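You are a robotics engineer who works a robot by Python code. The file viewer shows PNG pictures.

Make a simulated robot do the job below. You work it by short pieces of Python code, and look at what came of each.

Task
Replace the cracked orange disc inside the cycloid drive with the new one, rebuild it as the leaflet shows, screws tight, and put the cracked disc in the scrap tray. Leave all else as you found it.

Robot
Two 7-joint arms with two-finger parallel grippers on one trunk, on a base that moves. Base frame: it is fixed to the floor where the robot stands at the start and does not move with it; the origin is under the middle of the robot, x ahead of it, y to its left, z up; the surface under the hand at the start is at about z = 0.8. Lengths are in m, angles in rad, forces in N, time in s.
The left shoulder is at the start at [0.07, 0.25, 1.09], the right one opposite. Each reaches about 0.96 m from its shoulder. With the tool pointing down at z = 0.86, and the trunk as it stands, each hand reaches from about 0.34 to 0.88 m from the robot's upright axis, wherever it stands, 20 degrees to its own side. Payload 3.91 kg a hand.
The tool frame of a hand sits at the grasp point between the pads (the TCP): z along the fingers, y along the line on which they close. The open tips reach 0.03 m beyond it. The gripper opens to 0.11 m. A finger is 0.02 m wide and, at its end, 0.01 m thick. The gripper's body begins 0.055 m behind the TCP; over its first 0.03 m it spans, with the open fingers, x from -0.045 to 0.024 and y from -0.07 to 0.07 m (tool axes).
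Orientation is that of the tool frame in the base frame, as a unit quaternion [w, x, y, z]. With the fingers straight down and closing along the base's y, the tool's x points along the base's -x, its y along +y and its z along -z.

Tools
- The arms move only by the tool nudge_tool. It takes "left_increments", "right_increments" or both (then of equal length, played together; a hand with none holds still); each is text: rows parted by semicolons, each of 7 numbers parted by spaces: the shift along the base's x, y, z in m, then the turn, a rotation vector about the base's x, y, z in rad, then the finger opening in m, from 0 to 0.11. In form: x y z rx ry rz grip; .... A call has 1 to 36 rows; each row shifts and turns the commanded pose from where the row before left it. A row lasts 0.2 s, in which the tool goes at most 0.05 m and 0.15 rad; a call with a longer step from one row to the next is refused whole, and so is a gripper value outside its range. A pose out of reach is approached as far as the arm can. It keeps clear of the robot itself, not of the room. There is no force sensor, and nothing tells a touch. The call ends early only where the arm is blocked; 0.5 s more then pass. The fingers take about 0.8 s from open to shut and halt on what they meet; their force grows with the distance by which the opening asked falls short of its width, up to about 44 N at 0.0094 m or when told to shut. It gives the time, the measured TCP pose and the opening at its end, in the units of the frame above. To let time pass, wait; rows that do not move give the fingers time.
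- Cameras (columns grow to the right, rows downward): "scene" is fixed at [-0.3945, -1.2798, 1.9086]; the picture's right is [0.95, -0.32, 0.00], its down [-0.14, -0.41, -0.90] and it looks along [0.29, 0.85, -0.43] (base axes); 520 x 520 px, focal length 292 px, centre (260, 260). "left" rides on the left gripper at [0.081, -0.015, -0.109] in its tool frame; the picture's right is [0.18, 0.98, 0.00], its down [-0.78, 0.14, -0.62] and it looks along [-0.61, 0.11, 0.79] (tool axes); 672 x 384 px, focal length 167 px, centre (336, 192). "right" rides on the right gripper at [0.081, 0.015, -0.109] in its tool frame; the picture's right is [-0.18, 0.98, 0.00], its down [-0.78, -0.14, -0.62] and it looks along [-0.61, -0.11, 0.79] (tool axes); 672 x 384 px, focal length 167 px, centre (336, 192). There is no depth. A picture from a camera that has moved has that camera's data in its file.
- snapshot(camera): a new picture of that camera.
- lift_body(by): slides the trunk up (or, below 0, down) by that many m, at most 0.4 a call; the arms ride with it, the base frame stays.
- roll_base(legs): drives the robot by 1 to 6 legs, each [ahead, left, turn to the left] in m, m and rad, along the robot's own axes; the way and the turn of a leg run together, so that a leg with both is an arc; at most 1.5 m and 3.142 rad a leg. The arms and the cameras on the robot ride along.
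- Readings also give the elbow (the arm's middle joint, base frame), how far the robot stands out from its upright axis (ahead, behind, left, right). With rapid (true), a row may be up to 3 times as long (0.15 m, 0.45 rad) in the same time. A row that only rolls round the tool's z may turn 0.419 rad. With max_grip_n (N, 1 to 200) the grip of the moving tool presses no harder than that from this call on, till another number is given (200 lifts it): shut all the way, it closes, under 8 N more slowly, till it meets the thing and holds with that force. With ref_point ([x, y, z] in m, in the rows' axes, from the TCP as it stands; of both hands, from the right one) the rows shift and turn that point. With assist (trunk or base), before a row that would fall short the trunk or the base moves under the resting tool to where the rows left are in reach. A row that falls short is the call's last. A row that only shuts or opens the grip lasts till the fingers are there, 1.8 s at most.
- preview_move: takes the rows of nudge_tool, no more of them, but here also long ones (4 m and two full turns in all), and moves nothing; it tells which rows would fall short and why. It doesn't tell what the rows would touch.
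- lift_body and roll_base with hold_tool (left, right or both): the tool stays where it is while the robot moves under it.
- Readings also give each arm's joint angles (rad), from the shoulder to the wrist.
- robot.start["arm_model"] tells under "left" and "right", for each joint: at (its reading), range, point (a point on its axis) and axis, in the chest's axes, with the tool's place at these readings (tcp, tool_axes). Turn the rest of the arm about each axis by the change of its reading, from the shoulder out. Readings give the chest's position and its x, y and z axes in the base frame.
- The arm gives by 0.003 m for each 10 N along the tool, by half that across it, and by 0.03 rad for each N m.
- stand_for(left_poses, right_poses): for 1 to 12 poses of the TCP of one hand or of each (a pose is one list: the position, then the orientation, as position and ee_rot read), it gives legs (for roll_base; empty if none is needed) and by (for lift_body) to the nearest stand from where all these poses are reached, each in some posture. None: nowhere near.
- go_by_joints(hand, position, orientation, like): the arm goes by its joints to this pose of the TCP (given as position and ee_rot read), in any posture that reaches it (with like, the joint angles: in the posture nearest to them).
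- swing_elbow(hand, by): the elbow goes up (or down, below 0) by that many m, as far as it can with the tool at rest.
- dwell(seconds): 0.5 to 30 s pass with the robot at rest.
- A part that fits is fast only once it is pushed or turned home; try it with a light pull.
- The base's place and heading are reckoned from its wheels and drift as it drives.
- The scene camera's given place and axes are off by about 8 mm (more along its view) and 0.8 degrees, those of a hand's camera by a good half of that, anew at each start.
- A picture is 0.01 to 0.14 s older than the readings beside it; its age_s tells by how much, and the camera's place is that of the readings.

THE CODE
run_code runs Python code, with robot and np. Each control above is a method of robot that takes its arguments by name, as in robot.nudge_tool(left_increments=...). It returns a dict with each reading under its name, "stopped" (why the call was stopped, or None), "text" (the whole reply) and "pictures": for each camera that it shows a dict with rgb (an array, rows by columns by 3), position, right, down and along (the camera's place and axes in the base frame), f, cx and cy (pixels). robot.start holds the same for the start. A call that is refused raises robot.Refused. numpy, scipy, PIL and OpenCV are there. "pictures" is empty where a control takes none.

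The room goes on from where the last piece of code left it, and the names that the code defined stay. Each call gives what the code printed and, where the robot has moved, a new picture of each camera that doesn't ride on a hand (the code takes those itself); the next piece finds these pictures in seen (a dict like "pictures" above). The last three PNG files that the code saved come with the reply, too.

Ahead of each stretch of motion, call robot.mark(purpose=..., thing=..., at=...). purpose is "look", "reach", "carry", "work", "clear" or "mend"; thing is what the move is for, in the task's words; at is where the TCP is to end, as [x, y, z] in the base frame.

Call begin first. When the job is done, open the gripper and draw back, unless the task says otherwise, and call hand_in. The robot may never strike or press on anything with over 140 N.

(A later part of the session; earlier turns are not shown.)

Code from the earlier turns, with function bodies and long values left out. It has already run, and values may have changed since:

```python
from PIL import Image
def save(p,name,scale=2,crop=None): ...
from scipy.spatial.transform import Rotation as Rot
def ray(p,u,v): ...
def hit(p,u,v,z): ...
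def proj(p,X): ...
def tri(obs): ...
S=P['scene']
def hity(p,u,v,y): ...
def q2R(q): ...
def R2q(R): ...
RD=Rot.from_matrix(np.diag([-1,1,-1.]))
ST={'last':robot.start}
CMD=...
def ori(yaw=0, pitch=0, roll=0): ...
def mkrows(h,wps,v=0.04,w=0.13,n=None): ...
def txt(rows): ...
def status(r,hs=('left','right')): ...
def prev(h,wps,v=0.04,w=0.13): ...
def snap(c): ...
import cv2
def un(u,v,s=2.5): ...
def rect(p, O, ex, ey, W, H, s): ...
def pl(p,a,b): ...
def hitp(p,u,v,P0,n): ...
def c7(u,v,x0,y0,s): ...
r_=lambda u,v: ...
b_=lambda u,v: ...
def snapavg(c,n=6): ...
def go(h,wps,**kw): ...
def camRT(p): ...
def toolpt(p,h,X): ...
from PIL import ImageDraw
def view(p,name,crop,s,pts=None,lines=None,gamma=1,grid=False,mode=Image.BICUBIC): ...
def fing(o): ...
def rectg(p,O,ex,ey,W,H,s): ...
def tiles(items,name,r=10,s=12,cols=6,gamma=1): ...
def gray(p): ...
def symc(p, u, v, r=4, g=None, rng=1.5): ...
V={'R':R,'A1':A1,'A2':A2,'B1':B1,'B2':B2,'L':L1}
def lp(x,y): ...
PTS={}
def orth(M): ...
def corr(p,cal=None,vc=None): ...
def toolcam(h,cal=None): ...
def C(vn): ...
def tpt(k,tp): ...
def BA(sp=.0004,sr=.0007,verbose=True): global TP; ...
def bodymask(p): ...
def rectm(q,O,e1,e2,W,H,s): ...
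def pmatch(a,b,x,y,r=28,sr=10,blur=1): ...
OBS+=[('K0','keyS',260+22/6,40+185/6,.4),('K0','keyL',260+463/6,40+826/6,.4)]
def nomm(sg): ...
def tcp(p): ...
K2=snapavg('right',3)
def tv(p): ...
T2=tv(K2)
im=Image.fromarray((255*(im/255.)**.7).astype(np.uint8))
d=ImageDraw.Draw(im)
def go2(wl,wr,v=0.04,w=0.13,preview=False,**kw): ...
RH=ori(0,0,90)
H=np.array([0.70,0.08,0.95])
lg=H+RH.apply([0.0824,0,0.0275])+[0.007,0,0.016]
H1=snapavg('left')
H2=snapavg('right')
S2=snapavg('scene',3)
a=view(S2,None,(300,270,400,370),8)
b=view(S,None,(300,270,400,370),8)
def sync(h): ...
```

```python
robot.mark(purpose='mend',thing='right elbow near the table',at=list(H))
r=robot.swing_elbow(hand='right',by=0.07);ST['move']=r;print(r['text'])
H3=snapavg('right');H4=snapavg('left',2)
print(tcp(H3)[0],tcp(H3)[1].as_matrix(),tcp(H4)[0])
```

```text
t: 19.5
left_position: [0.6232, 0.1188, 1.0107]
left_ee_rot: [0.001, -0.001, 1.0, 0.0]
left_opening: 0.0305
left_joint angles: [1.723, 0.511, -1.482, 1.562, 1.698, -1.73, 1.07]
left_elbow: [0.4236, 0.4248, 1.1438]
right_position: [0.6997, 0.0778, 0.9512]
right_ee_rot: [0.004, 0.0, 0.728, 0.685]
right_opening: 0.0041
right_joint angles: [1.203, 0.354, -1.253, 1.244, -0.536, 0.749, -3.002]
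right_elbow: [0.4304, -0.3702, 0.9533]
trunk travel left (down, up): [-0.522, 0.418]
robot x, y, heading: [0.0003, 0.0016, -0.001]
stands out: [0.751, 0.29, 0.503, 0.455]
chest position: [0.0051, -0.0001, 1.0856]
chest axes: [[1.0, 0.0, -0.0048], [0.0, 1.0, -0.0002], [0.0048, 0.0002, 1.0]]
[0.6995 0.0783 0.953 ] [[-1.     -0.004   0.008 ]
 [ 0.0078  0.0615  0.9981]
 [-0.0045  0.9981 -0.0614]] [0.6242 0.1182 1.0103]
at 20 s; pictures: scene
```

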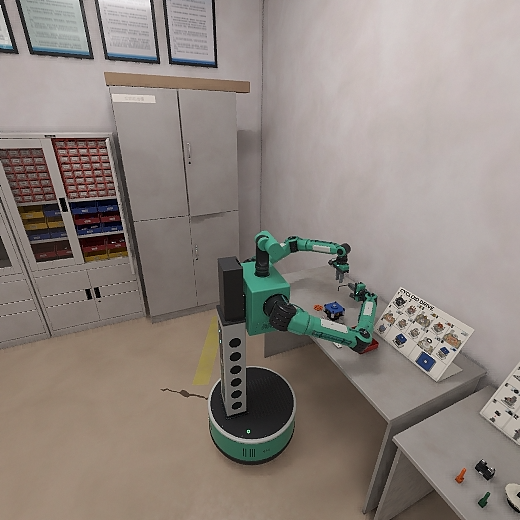

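```python
def tcpnow(h):
    p=robot.snapshot(camera=h)['pictures'][h];p['cam']=h;return tcp(p)
def go(h,wps,v=0.04,w=0.13,quiet=False,**kw):
    rows,end=mkrows(h,wps,v,w)
    for i in range(0,len(rows),36):
        r=robot.nudge_tool(**{h+'_increments':txt(rows[i:i+36])},**kw);ST['move']=r
        if r.get('stopped'): break
    CMD[h]=end
    t,Rt=tcpnow(h);ST[h]=(t,Rt)
    if not quiet or r.get('stopped'):
        print(h,'t=%.1f'%r['t'],'tcp',t,'err',np.round((t-end['p'])*1e3,1),'rot',np.round((Rt*end['R'].inv()).as_rotvec(degrees=True),2),'open',r[h+'_opening'],'q',np.round(r[h+'_joint angles'],2),'elb z',r[h+'_elbow'][2])
    if r.get('stopped'):
        print('STOPPED',r['stopped'])
        if 'measured' in r['stopped']: CMD[h]['p'],CMD[h]['R']=t,Rt
        raise RuntimeError('stopped')
    return r
pR,RR=tcp(H3)
RLk=RR*Rot.from_matrix([[1,0,0],[0,0,-1],[0,1,0]]);print(RLk.as_matrix())
bend=pR+RR.apply([0.0824,0.0004,0.0275])
lg=bend-RLk.apply([0.007,0,0.016]);print(lg)
robot.mark(purpose='reach',thing='hex key',at=list(lg))
go('left',[dict(p=lg-RLk.apply([0,0,0.02]),R=RLk,n=2,g=.024),dict(p=lg,n=2)])
H5=snapavg('left');H6=snapavg('right');V['H5']=H5;V['H6']=H6
pR,RR=tcp(H6);pL,RL_=tcp(H5);print('bend in left',RL_.inv().apply(pR+RR.apply([0.0824,0.0004,0.0275])-pL))
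a=view(H5,None,(280,100,400,240),6,gamma=.7);b=view(H6,None,(250,10,390,150),6,gamma=.7)
Image.fromarray(np.hstack([a,b])).save('a.png')
```

```text
[[-1.      0.008   0.004 ]
 [ 0.0078  0.9981 -0.0615]
 [-0.0045 -0.0614 -0.9981]]
[0.6243 0.1074 0.9673]
left t=21.3 tcp [0.6219 0.1073 0.9683] err [-2.4 -0.   1. ] rot [ 0.21  0.17 -0.  ] open 0.0247 q [ 1.64  0.52 -1.48  1.6   1.66 -1.64  1.08] elb z 1.1145
bend in left [0.0048 0.0001 0.0169]
at 21 s; pictures: scene, a.png
```

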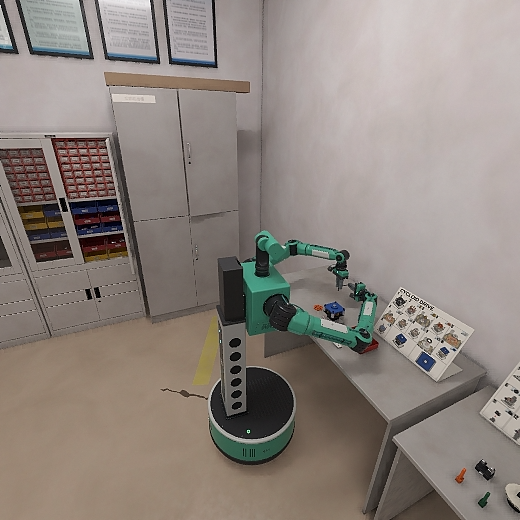

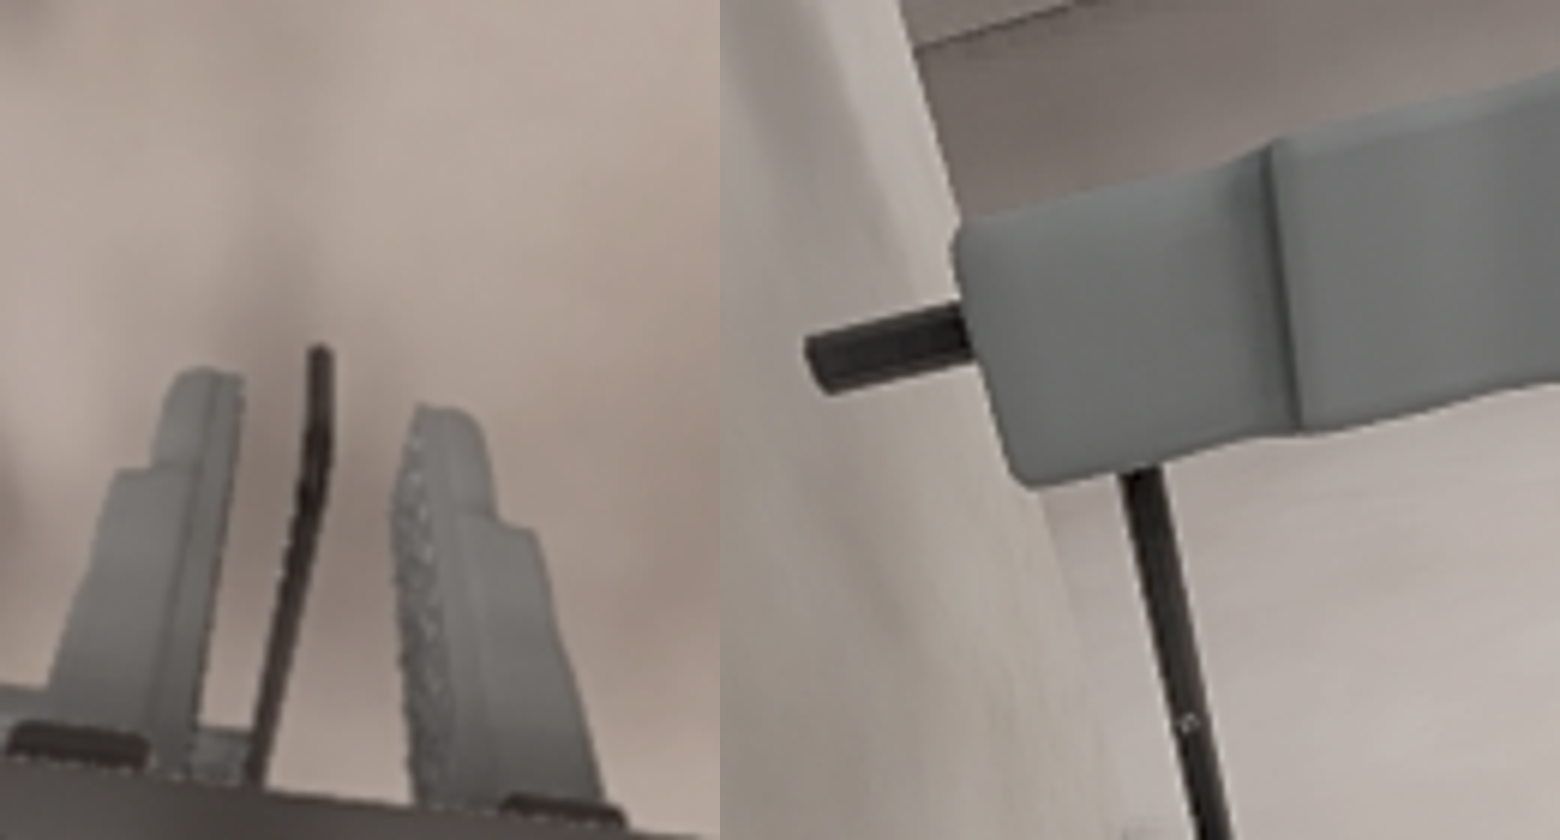

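```python
go('left',[dict(p=CMD['left']['p']+[0.003,0,-0.001],n=1,g=0.012),dict(n=1),dict(g=0,n=1),dict(n=2)])
H7=snapavg('left');H8=snapavg('right')
pR,RR=tcp(H8);pL,RL_=tcp(H7);print('bend in left',RL_.inv().apply(pR+RR.apply([0.0824,0.0004,0.0275])-pL))
def lfing(p,o,t=0.011):
    out=[]
    for sy in(1,-1):
        for yy in(o/2+.001,o/2+t): out.append(toolpt(p,p['cam'],[[sx*.01,sy*yy,z] for sx,z in((1,0),(1,.03),(-1,.03),(-1,0))]))
    return out
a=view(H7,None,(280,100,400,240),6,gamma=.7);b=view(H8,None,(250,10,390,150),6,gamma=.7,lines=[proj(corr(H8),f) for f in lfing(H7,.004)])
Image.fromarray(np.hstack([a,b])).save('a.png')
```

```text
left t=22.7 tcp [0.626  0.1083 0.9668] err [-1.3  1.   0.5] rot [ 0.14  0.18 -0.12] open 0.0043 q [ 1.64  0.52 -1.48  1.58  1.66 -1.64  1.06] elb z 1.1138
bend in left [ 0.0091 -0.0008  0.0154]
at 23 s; pictures: scene, a.png
```

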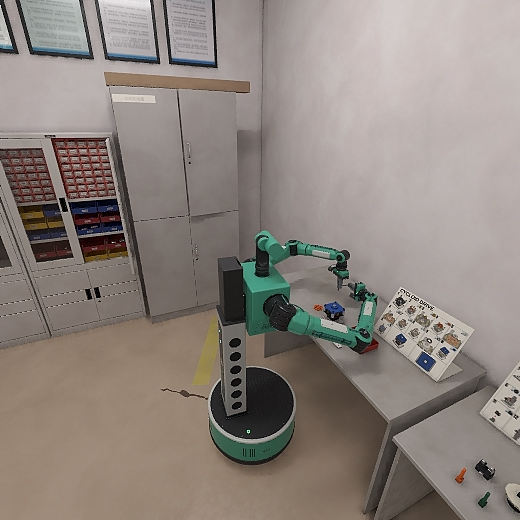

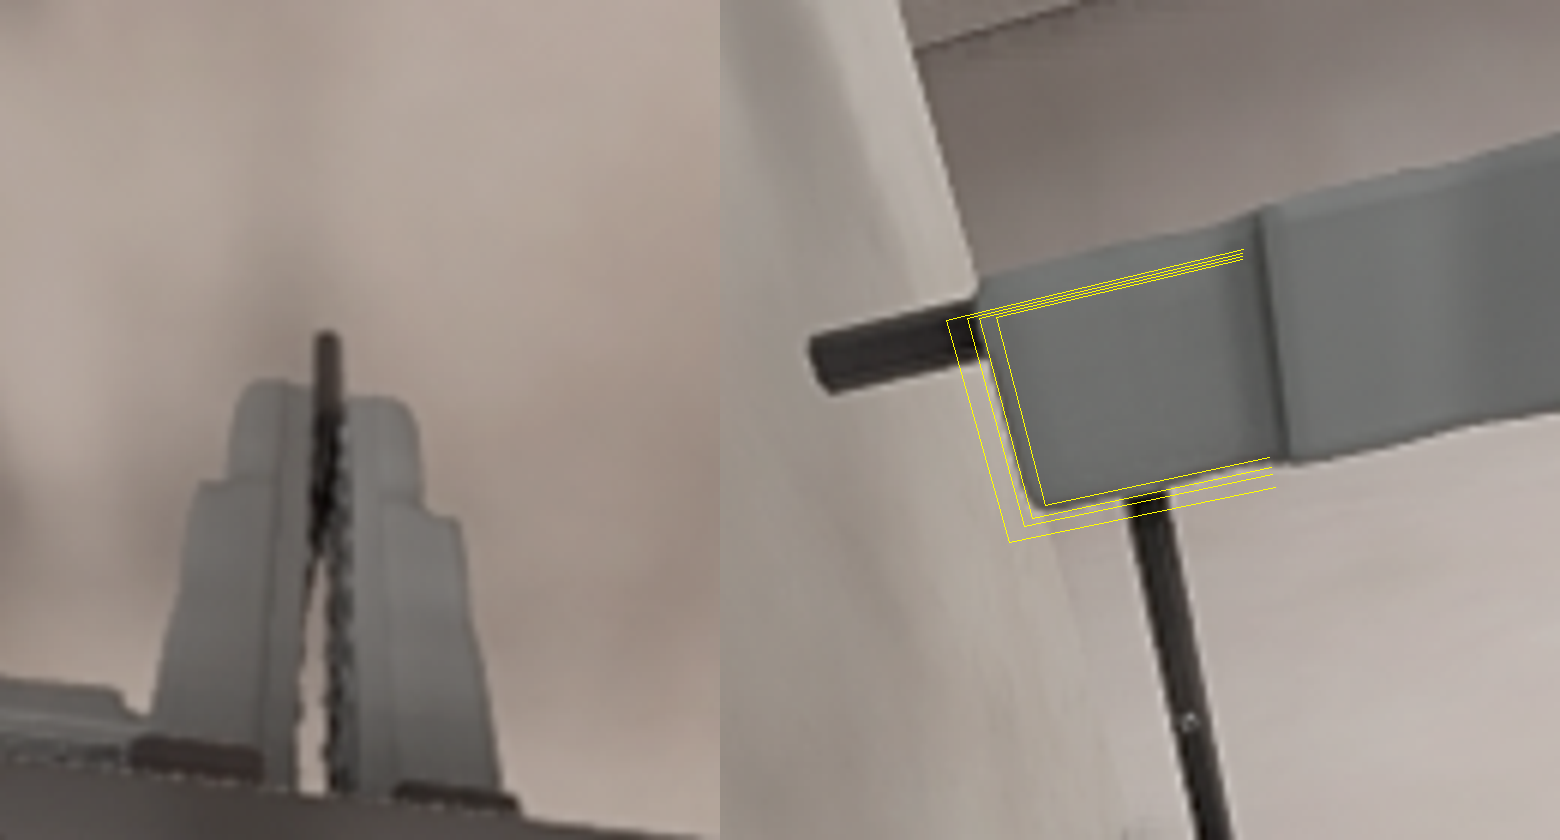

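```python
robot.mark(purpose='clear',thing='hex key',at=[0.53,-0.24,1.0])
CMD['right']['p'],CMD['right']['R']=tcp(H8)
p0=CMD['right']['p'];R0=CMD['right']['R']
wp=[dict(g=0.03,n=1),dict(p=p0-R0.apply([0,0,0.035])+[0,0,.005],n=2),dict(p=[0.66,-0.06,1.0],R=ori(0,0,55),n=5),dict(p=[0.53,-0.24,1.0],R=ori(0),n=8)]
prev('right',wp)
go('right',wp[:1])
H9=snapavg('right');H10=snapavg('left');V['H9']=H9;V['H10']=H10
go('right',wp[1:])
W1=snapavg('right');V['W1']=W1
save(W1,'a.png',2)
a=view(H10,None,(280,100,400,240),6,gamma=.7);b=view(H9,None,(250,10,390,150),6,gamma=.7)
Image.fromarray(np.hstack([a,b])).save('b.png')
def top(q,c,half,s,gamma=1):
    # view from above: up = +x, left = +y
    im=rect(q,[c[0]+half,c[1]+half,c[2]],[0,-1,0],[-1,0,0],2*half,2*half,s)
    return (255*(im/255.)**gamma).astype(np.uint8)
Image.fromarray(top(C('B1'),PTS['sNR'],.008,40000,.6)).save('c.png')
```

```text
16 every row is in reach
right t=23.9 tcp [0.6993 0.079  0.9528] err [ 0.2  0.2 -0.3] rot [-0.01  0.06  0.  ] open 0.03 q [ 1.2   0.35 -1.25  1.24 -0.54  0.75 -3.  ] elb z 0.9533
right t=27.4 tcp [ 0.53   -0.2423  0.9974] err [ 0.  -2.3 -2.6] rot [ 0.05 -0.06  0.06] open 0.03 q [ 1.91  0.9  -1.7   1.95 -1.33  1.61 -2.1 ] elb z 1.1692
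at 27 s; pictures: scene, a.png, b.png, c.png
```

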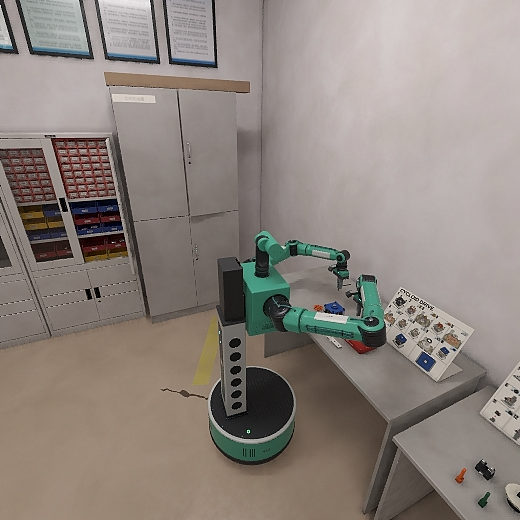

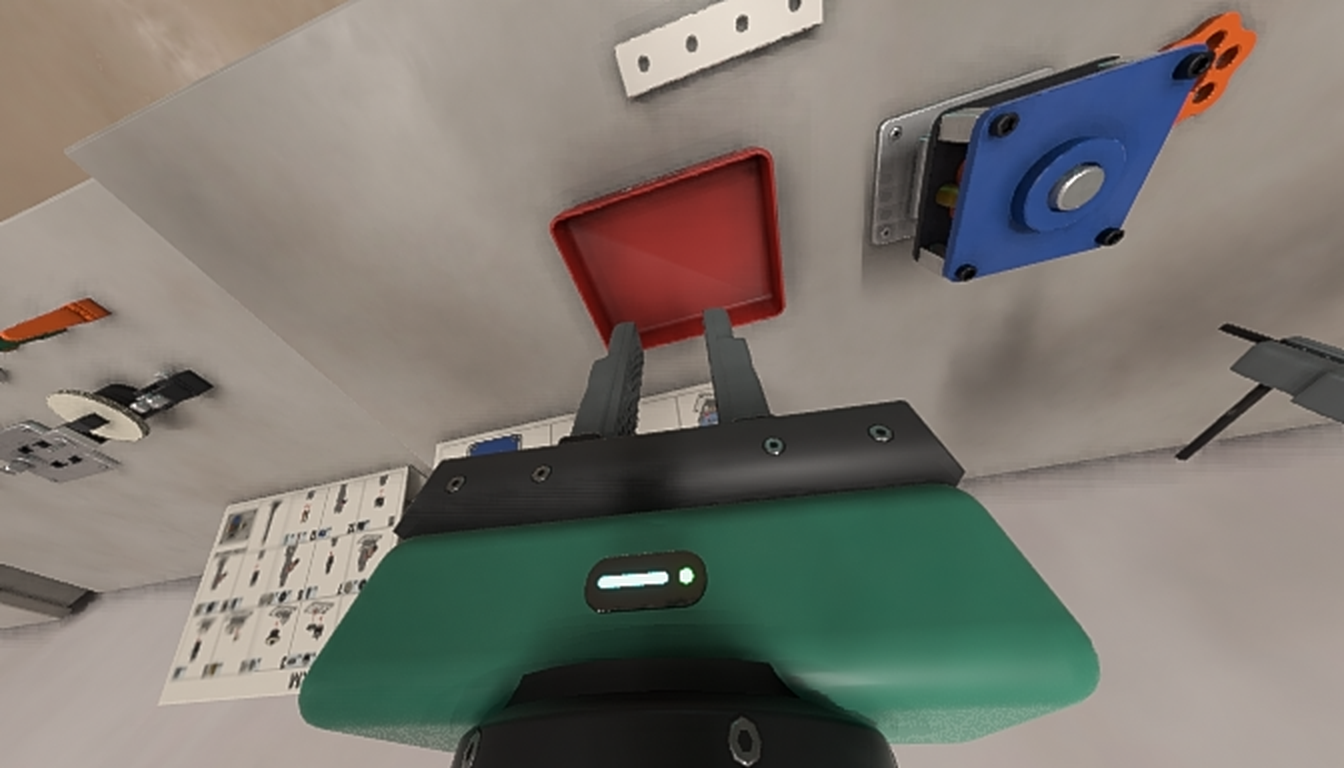

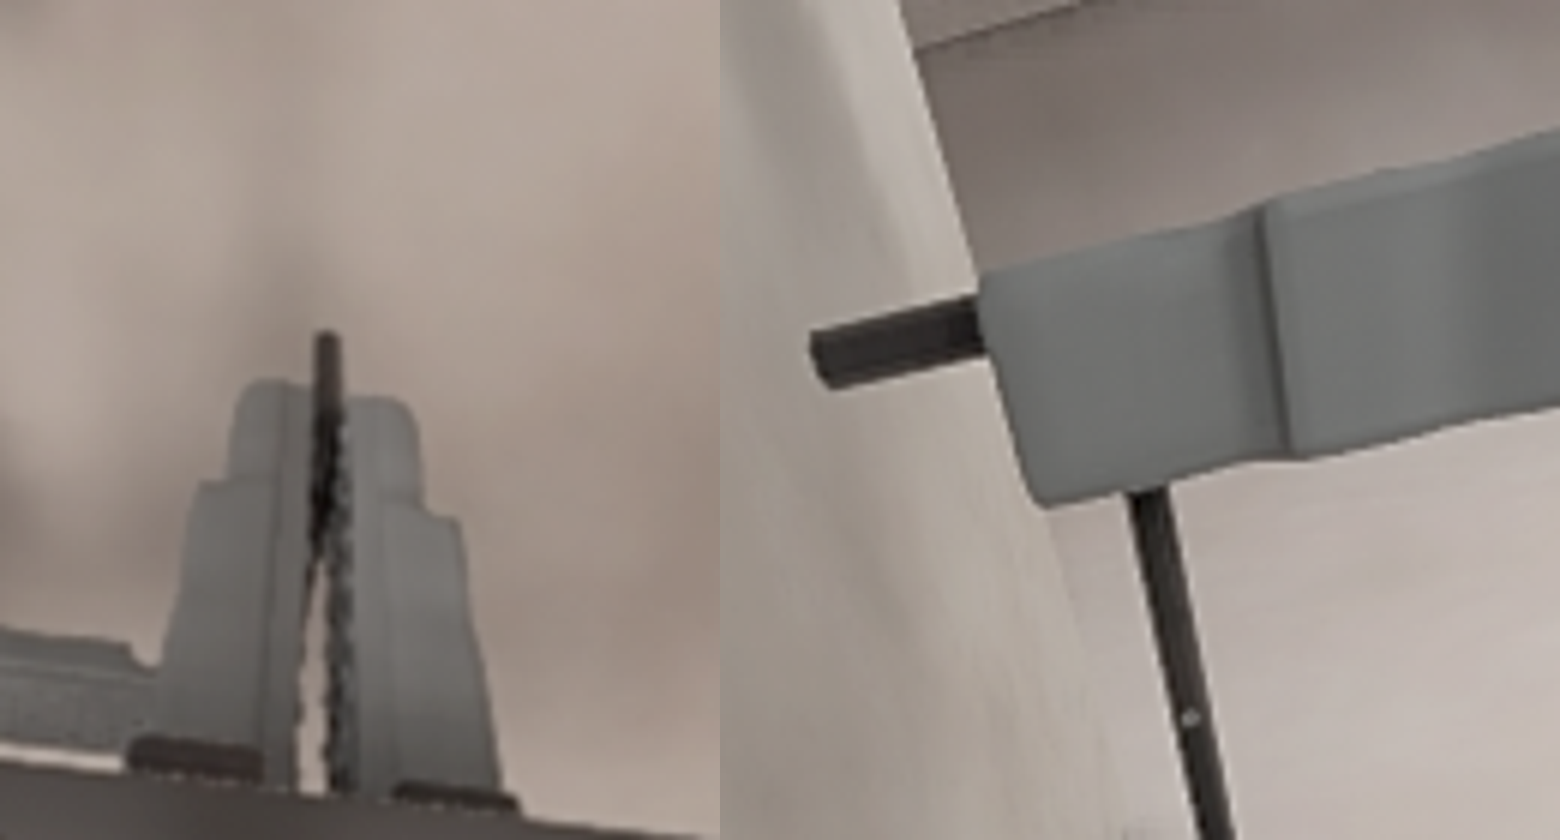

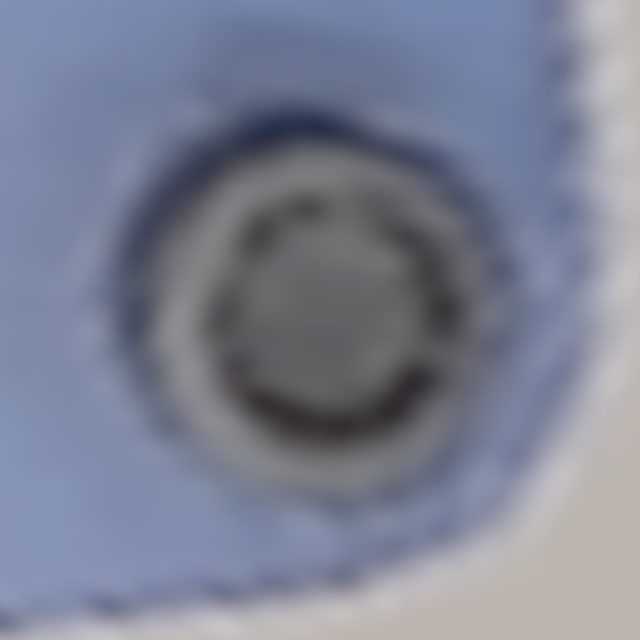

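```python
TL10=tv(H10)
for z in(.048,.0495,.051): print(hit(TL10,280+327/6,100+331/6,z))
# H9 drawn in the left tool's x-z plane
def inleft(q,pl):
    t,Rt=tcp(pl);M=Rt.as_matrix().T;g=dict(q)
    g.update(position=M@(q['position']-t),right=M@q['right'],down=M@q['down'],along=M@q['along']);return g
g=inleft(corr(H9),H10)
ims=[]
for yy in(0,-.011):
    im=rect(g,[0.02,yy,0.0],[-1,0,0],[0,0,1],0.04,0.055,15000)
    im=Image.fromarray((255*(im/255.)**.7).astype(np.uint8));d=ImageDraw.Draw(im)
    for k in range(0,825,75): d.line([0,k,20,k],fill='yellow');d.text((22,k),str(k//15),fill='yellow')
    for k in range(0,600,75): d.line([k,0,k,20],fill='yellow');d.text((k+2,22),str(20-k//15),fill='yellow')
    ims.append(np.array(im))
Image.fromarray(np.hstack(ims)).save('a.png')
SC={'NR':PTS['sNR'].copy(),'FL':PTS['sFL'].copy()}
cen=(SC['NR']+SC['FL'])/2;dd=SC['FL']-cen;SC['NL']=cen+[-dd[1],dd[0],0];SC['FR']=cen-[-dd[1],dd[0],0];print(SC)
items=[]
for vn in('R','B1','W1','H1'):
    for k in('NR','NL','FL','FR'):
        uv=proj(C(vn),SC[k]);items.append((V[vn],*np.clip(uv,[12,12],[660,372])))
        print(vn,k,uv)
tiles(items,'b.png',r=12,s=12,cols=4,gamma=.55)
```

```text
[ 0.0103 -0.0008  0.048 ]
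[ 0.0096 -0.0007  0.0495]
[ 0.0088 -0.0006  0.051 ]
{'NR': array([ 0.4829, -0.0637,  0.898 ]), 'FL': array([0.5521, 0.0212, 0.8998]), 'NL': array([0.475 , 0.0134, 0.8989]), 'FR': array([ 0.5599, -0.0559,  0.8989])}
R NR [425.4095 129.5965]
R NL [487.3211 113.1391]
R FL [475.1371 163.5223]
R FR [423.8561 174.7889]
B1 NR [295.7235  37.4123]
B1 NL [385.1428 -18.4041]
B1 FL [402.7129  92.3267]
B1 FR [332.2534 123.5455]
W1 NR [503.8418  62.8555]
W1 NL [600.6537  33.0338]
W1 FL [557.9306 119.1919]
W1 FR [484.7387 136.9449]
H1 NR [ 107.664  -105.1838]
H1 NL [223.6367 -89.904 ]
H1 FL [249.8819  53.3331]
H1 FR [168.4966  45.1409]
at 27 s; pictures: a.png, b.png
```

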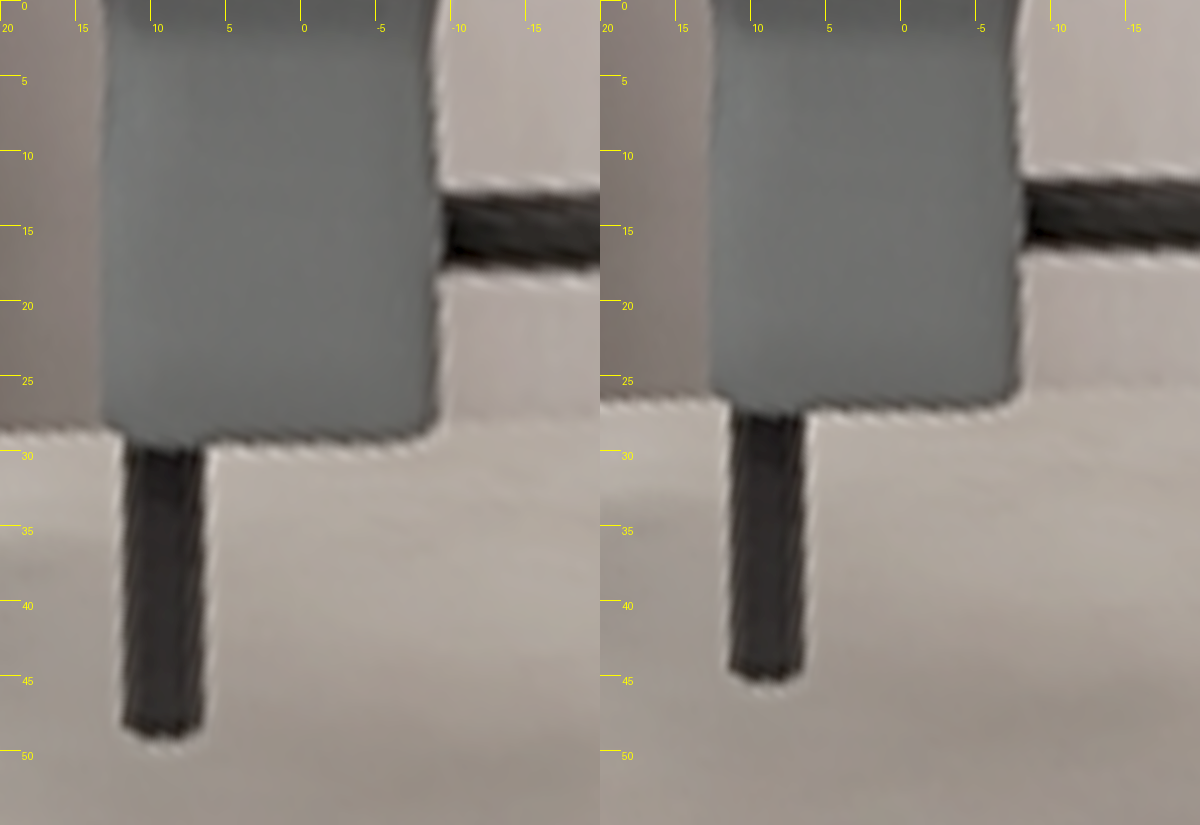

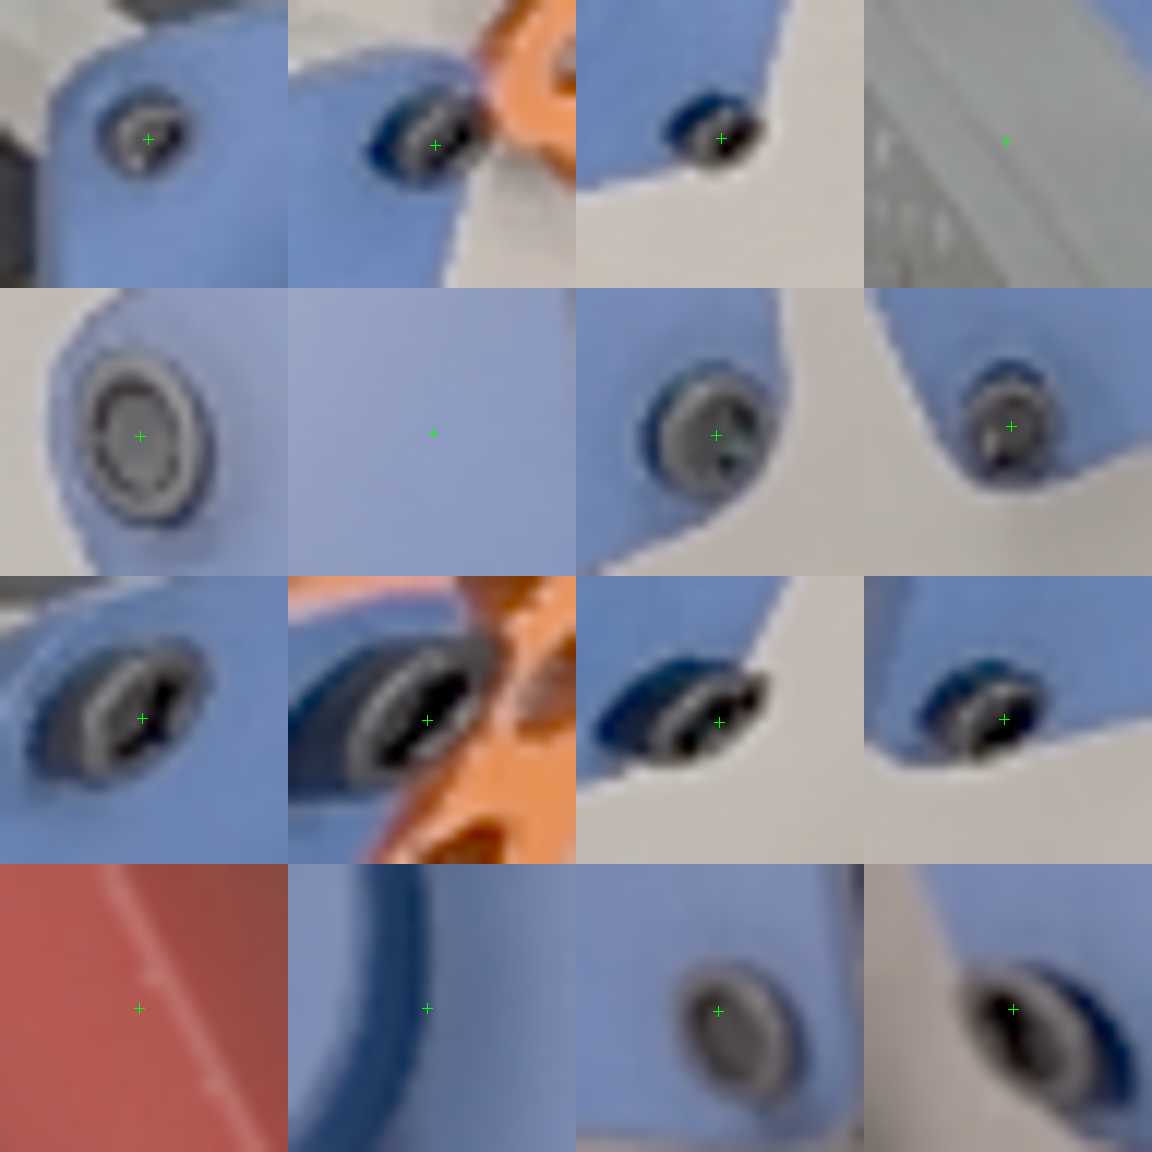

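```python
KT=np.array([0.0073,-0.0004,0.0495])
def kpose(P,yaw): 
    R_=ori(yaw);return dict(p=np.array(P)-R_.apply(KT),R=R_)
robot.mark(purpose='reach',thing='cover screw (hex key)',at=list(kpose(SC['FL'],-170)['p']))
go2([dict(p=[0.555,0.04,0.975],R=ori(-70),n=9)],[dict(p=[0.52,-0.285,0.99],n=9)])
F1=snapavg('left');V['F1']=F1
go('left',[kpose(SC['FL']+[0,0,0.006],-170)],w=.149)
F2=snapavg('left');V['F2']=F2;W2=snapavg('right');V['W2']=W2
save(F1,'a.png',2);save(F2,'b.png',2)
a=view(F2,None,(305,125,365,185),12,gamma=.55,pts=[proj(C('F2'),SC['FL']),proj(toolcam('left'),KT)]);b=view(W2,None,(520,60,640,180),6,gamma=.6)
Image.fromarray(np.hstack([a,b])).save('c.png')
```

```text
left t=30.0 p [0.5535 0.0376 0.9787] err mm [-1.5 -2.4  3.7] rot err deg [-0.12  0.23  0.11] open 0.0043 q [ 1.646  0.41  -1.459  1.733  1.663 -1.698  0.113]
right t=30.0 p [ 0.5219 -0.2865  0.9884] err mm [ 1.9 -1.5 -1.6] rot err deg [0.   0.   0.11] open 0.03 q [ 1.887  1.009 -1.714  1.977 -1.368  1.618 -2.18 ]
left t=32.8 tcp [0.5425 0.0167 0.9566] err [-2.5 -2.8  1.3] rot [-0.19  0.06 -0.05] open 0.0043 q [ 1.58  0.37 -1.43  1.75  1.61 -1.71 -1.59] elb z 1.0994
at 33 s; pictures: scene, a.png, b.png, c.png
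```

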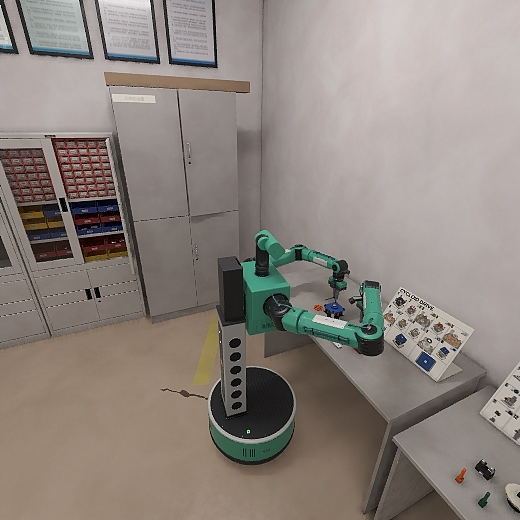

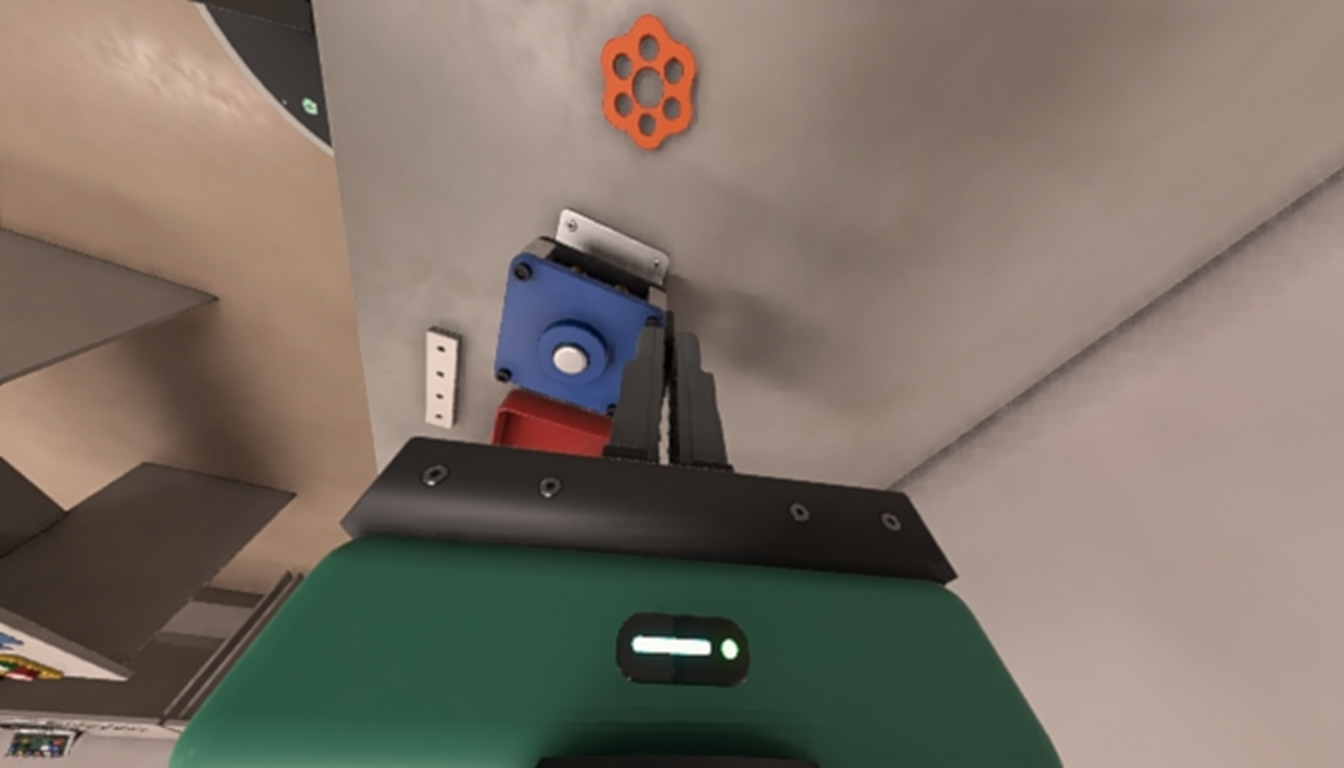

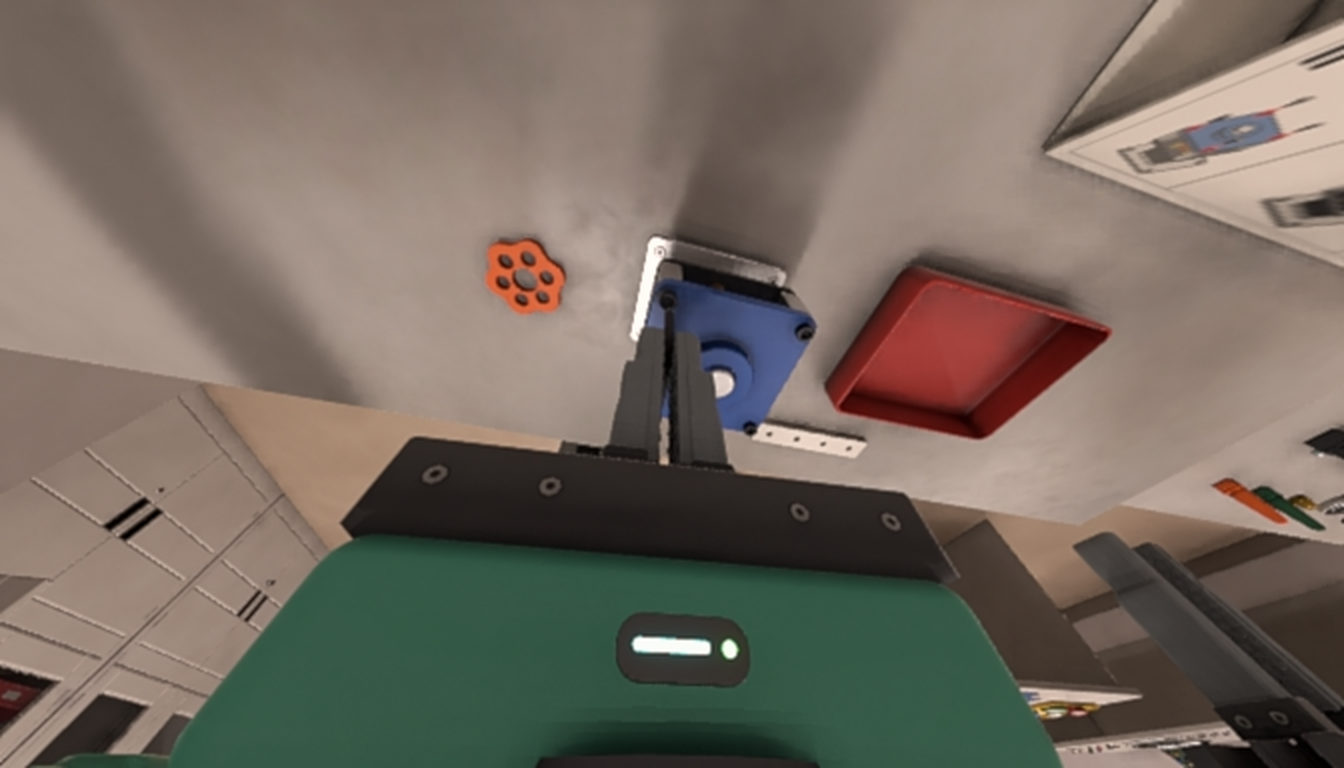

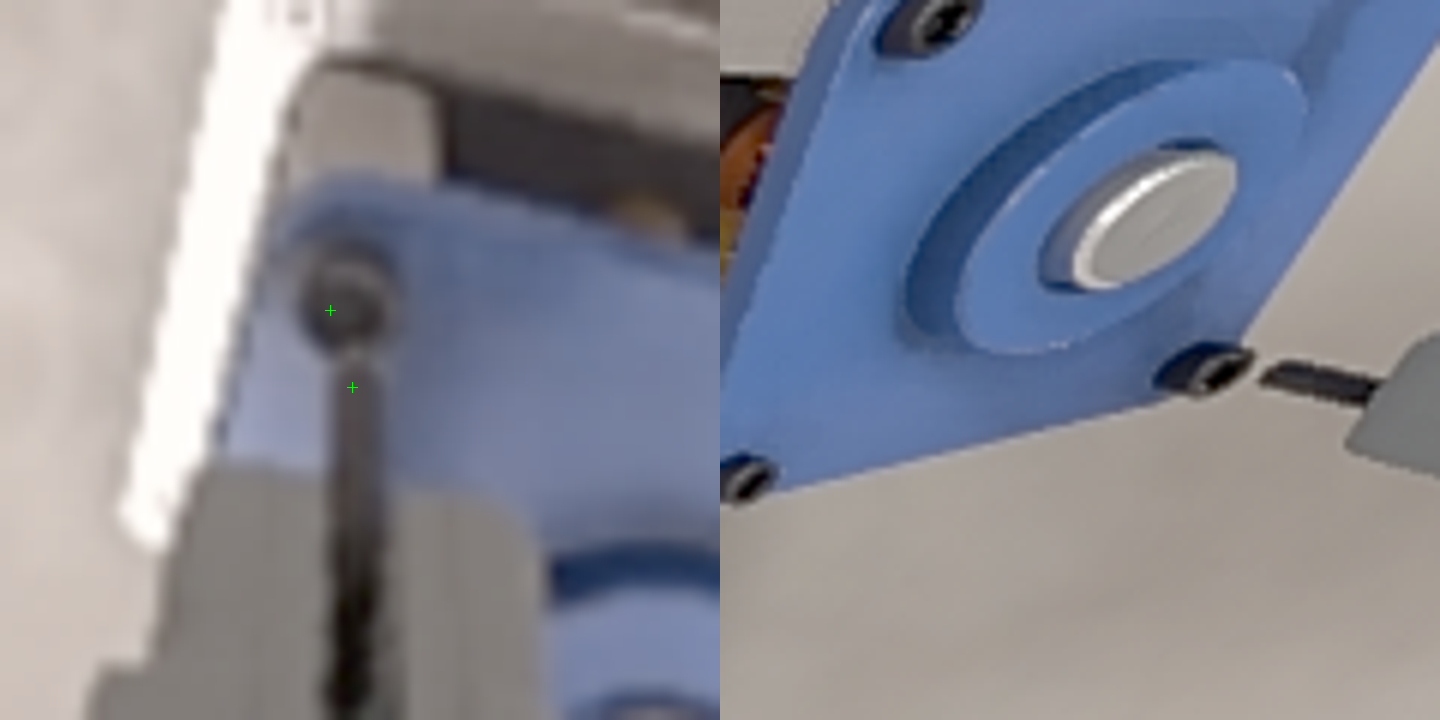

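```python
from scipy.ndimage import map_coordinates as mc, gaussian_filter1d as gf1
from scipy.spatial import ConvexHull
def f32(p): return p['f32'] if 'f32' in p else p['rgb'].astype(np.float32)
def circ(c,r,n=48):
    a=np.arange(n)*2*np.pi/n;return np.array(c)+r*np.stack([np.cos(a),np.sin(a),0*a],1)
def resamp(uv,n):
    uv=np.vstack([uv,uv[:1]]);s=np.r_[0,np.cumsum(np.linalg.norm(np.diff(uv,axis=0),axis=1))];t=np.linspace(0,s[-1],n,endpoint=False)
    return np.stack([np.interp(t,s,uv[:,0]),np.interp(t,s,uv[:,1])],1)
def cylsil(q,c,r,h,n=48):
    uv=proj(q,np.vstack([circ(c,r),circ(np.array(c)-[0,0,h],r)]));return resamp(uv[ConvexHull(uv).vertices],n)
def normals(uv):
    t=np.roll(uv,-1,0)-np.roll(uv,1,0);nn=np.stack([t[:,1],-t[:,0]],1);nn/=np.linalg.norm(nn,axis=1)[:,None]
    A=np.sum(uv[:,0]*np.roll(uv[:,1],-1)-uv[:,1]*np.roll(uv[:,0],-1))
    return nn*np.sign(A)
def edges(g,uv,nn,pol,sr):
    t=np.arange(-sr-1,sr+1.01,.1);Pp=uv[:,None]+t[None,:,None]*nn[:,None]
    pr=mc(g,[Pp[...,1]-.5,Pp[...,0]-.5],order=1,mode='nearest');d=gf1(pr,4,axis=1,order=1)*10
    d=d*pol if pol else np.abs(d);d=d[:,10:-10];t=t[10:-10];i=d.argmax(1);w=d.max(1)*((i>0)&(i<len(t)-1))
    return t[i],np.clip(w,0,None)
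def shiftfit(g,uv,pol,sr=2.5,ok=None,its=3,dil0=None):
    nn=normals(uv);x=np.zeros(3)
    for it in range(its):
        cur=uv+x[:2]+x[2]*nn;t,w=edges(g,cur,nn,pol,sr if it==0 else 1.2)
        w=np.minimum(w/(np.median(w)+1e-6),1)
        w*=(cur[:,1]>1.5)&(cur[:,0]>1.5)&(cur[:,0]<670)
        if ok is not None: w=w*ok(cur)
        A=np.c_[nn,np.ones(len(nn))];ww=w.copy()
        for k in range(6):
            pri=np.diag([1e-3,1e-3,.3 if dil0 is None else 100.]);b0=np.array([0,0,(0 if dil0 is None else dil0)-x[2]])
            dx=np.linalg.solve(A.T@(A*ww[:,None])+pri,A.T@(ww*t)+pri@b0);e=t-A@dx;ww=w/(1+(e/.35)**2)
        x+=dx
    return x,np.sqrt((ww*e*e).sum()/(ww.sum()+1e-9)),ww.sum()/len(ww),uv+x[:2]+x[2]*nn
def lum(p): return f32(p).mean(2)
def okmask(p):
    m=np.ones((384,672),np.uint8)
    o=p['read'][p['cam']+'_opening'] if p.get('read') and p['cam']+'_opening' in p['read'] else .11
    tc=toolcam(p['cam'])
    for sy in(1,-1):
        for(t,z0,z1) in((.011,.03,.005),(.019,.007,-.055)):
            X=np.array([[sx*.0108,sy*(o/2+yy),z] for sx in(1,-1) for yy in(0,t+.002) for z in(z0+.001,z1)]);uv=proj(tc,X)
            cv2.fillConvexPoly(m,np.round(uv[ConvexHull(uv).vertices]-.5).astype(np.int32),0)
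    cv2.fillPoly(m,[np.array([(218,228),(454,197),(560,384),(140,384),(150,330)] if p['cam']=='right' else [(204,215),(456,243),(540,384),(80,384),(160,255)])],0)
    return lambda uv: m[np.clip(uv[:,1].astype(int),0,383),np.clip(uv[:,0].astype(int),0,671)]
def mosaic(items,name,cols=6,r=13,s=9,gamma=.6):
    out=[]
    for p,uv,lab in items:
        u,v=uv.mean(0);x0,y0=int(u)-r,int(v)-r
        im=view(p,None,(x0,y0,x0+2*r,y0+2*r),s,lines=[list(uv)+[uv[0]]],gamma=gamma);ImageDraw.Draw(im).text((2,2),lab,fill='lime');out.append(np.array(im))
    while len(out)%cols: out.append(out[0]*0)
    Image.fromarray(np.vstack([np.hstack(out[i:i+cols]) for i in range(0,len(out),cols)])).save(name)
def setobs(vn,k,uv,s):
    global OBS
    OBS=[o for o in OBS if not(o[0]==vn and o[1]==k)]+[(vn,k,uv[0],uv[1],s)]
def inimg(uv,m=6): return m<uv[0]<672-m and m<uv[1]<384
def fit_screws(vn,ks=('NR','NL','FL','FR'),items=None,sr=3):
    q=C(vn);ok=okmask(q);g=np.sqrt(f32(q)[...,2])*16
    for k in ks:
        c=SC[k];uv0=proj(q,c)
        if not inimg(uv0): continue
        uv=cylsil(q,c,.00425,.005)
        if ok(uv).mean()<.7: continue
        x,rms,fr,uv=shiftfit(g,uv,1,sr,ok);print(vn,k,np.round(x,2),round(rms,2),round(fr,2))
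        if fr>.4: setobs(vn,'s'+k,uv0+x[:2],.25)
        if items is not None: items.append((q,uv,vn+k))
items=[]
for vn in('R','B1','W1','W2','H1','F1','F2'): fit_screws(vn,items=items)
mosaic(items,'a.png')
print(tri([(C('R'),1025/2,195/2),(C('F1'),647/2,88/2),(C('F2'),525/2,278/2),(C('H1'),810/2.3,33/2.3)]))
Image.fromarray(top(C('F1'),[0.487,0.119,0.806],.04,10000)).save('b.png')
```

```text
R NR [-0.04  0.24 -0.  ] 0.21 0.69
R NL [ 1.   -0.08  0.29] 0.14 0.68
R FL [ 0.2   0.24 -0.04] 0.16 0.77
B1 NR [ 0.41  1.29 -0.29] 0.31 0.49
B1 FL [-0.14  1.68 -0.11] 0.28 0.44
B1 FR [-0.24  0.82  0.77] 0.24 0.51
W1 NR [-1.41  0.16 -0.26] 0.31 0.49
W1 NL [-0.28 -0.38  0.66] 0.21 0.61
W1 FL [-1.05 -0.21  0.21] 0.17 0.76
W1 FR [-0.51 -0.15  0.01] 0.17 0.66
W2 NR [ 0.06 -0.1  -0.27] 0.31 0.43
W2 NL [ 1.85 -1.46  0.58] 0.18 0.67
W2 FL [ 0.31 -0.59  0.28] 0.19 0.71
W2 FR [-0.07 -0.07 -0.16] 0.21 0.62
H1 FL [ 1.43  1.71 -0.2 ] 0.22 0.54
H1 FR [1.07 2.27 0.04] 0.24 0.52
F1 NR [-0.56  1.39 -0.16] 0.21 0.66
F1 NL [ 0.62  0.61 -0.22] 0.2 0.67
F2 FL [ 1.35 -0.43 -0.23] 0.3 0.49
F2 FR [ 1.99 -0.17 -0.45] 0.27 0.5
(array([0.4924, 0.1172, 0.8071]), [array([-1.8 ,  1.47]), array([ 0.01, -0.76]), array([-0.78, -0.09]), array([ 0.21, -2.03])])
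at 33 s; pictures: a.png, b.png
```

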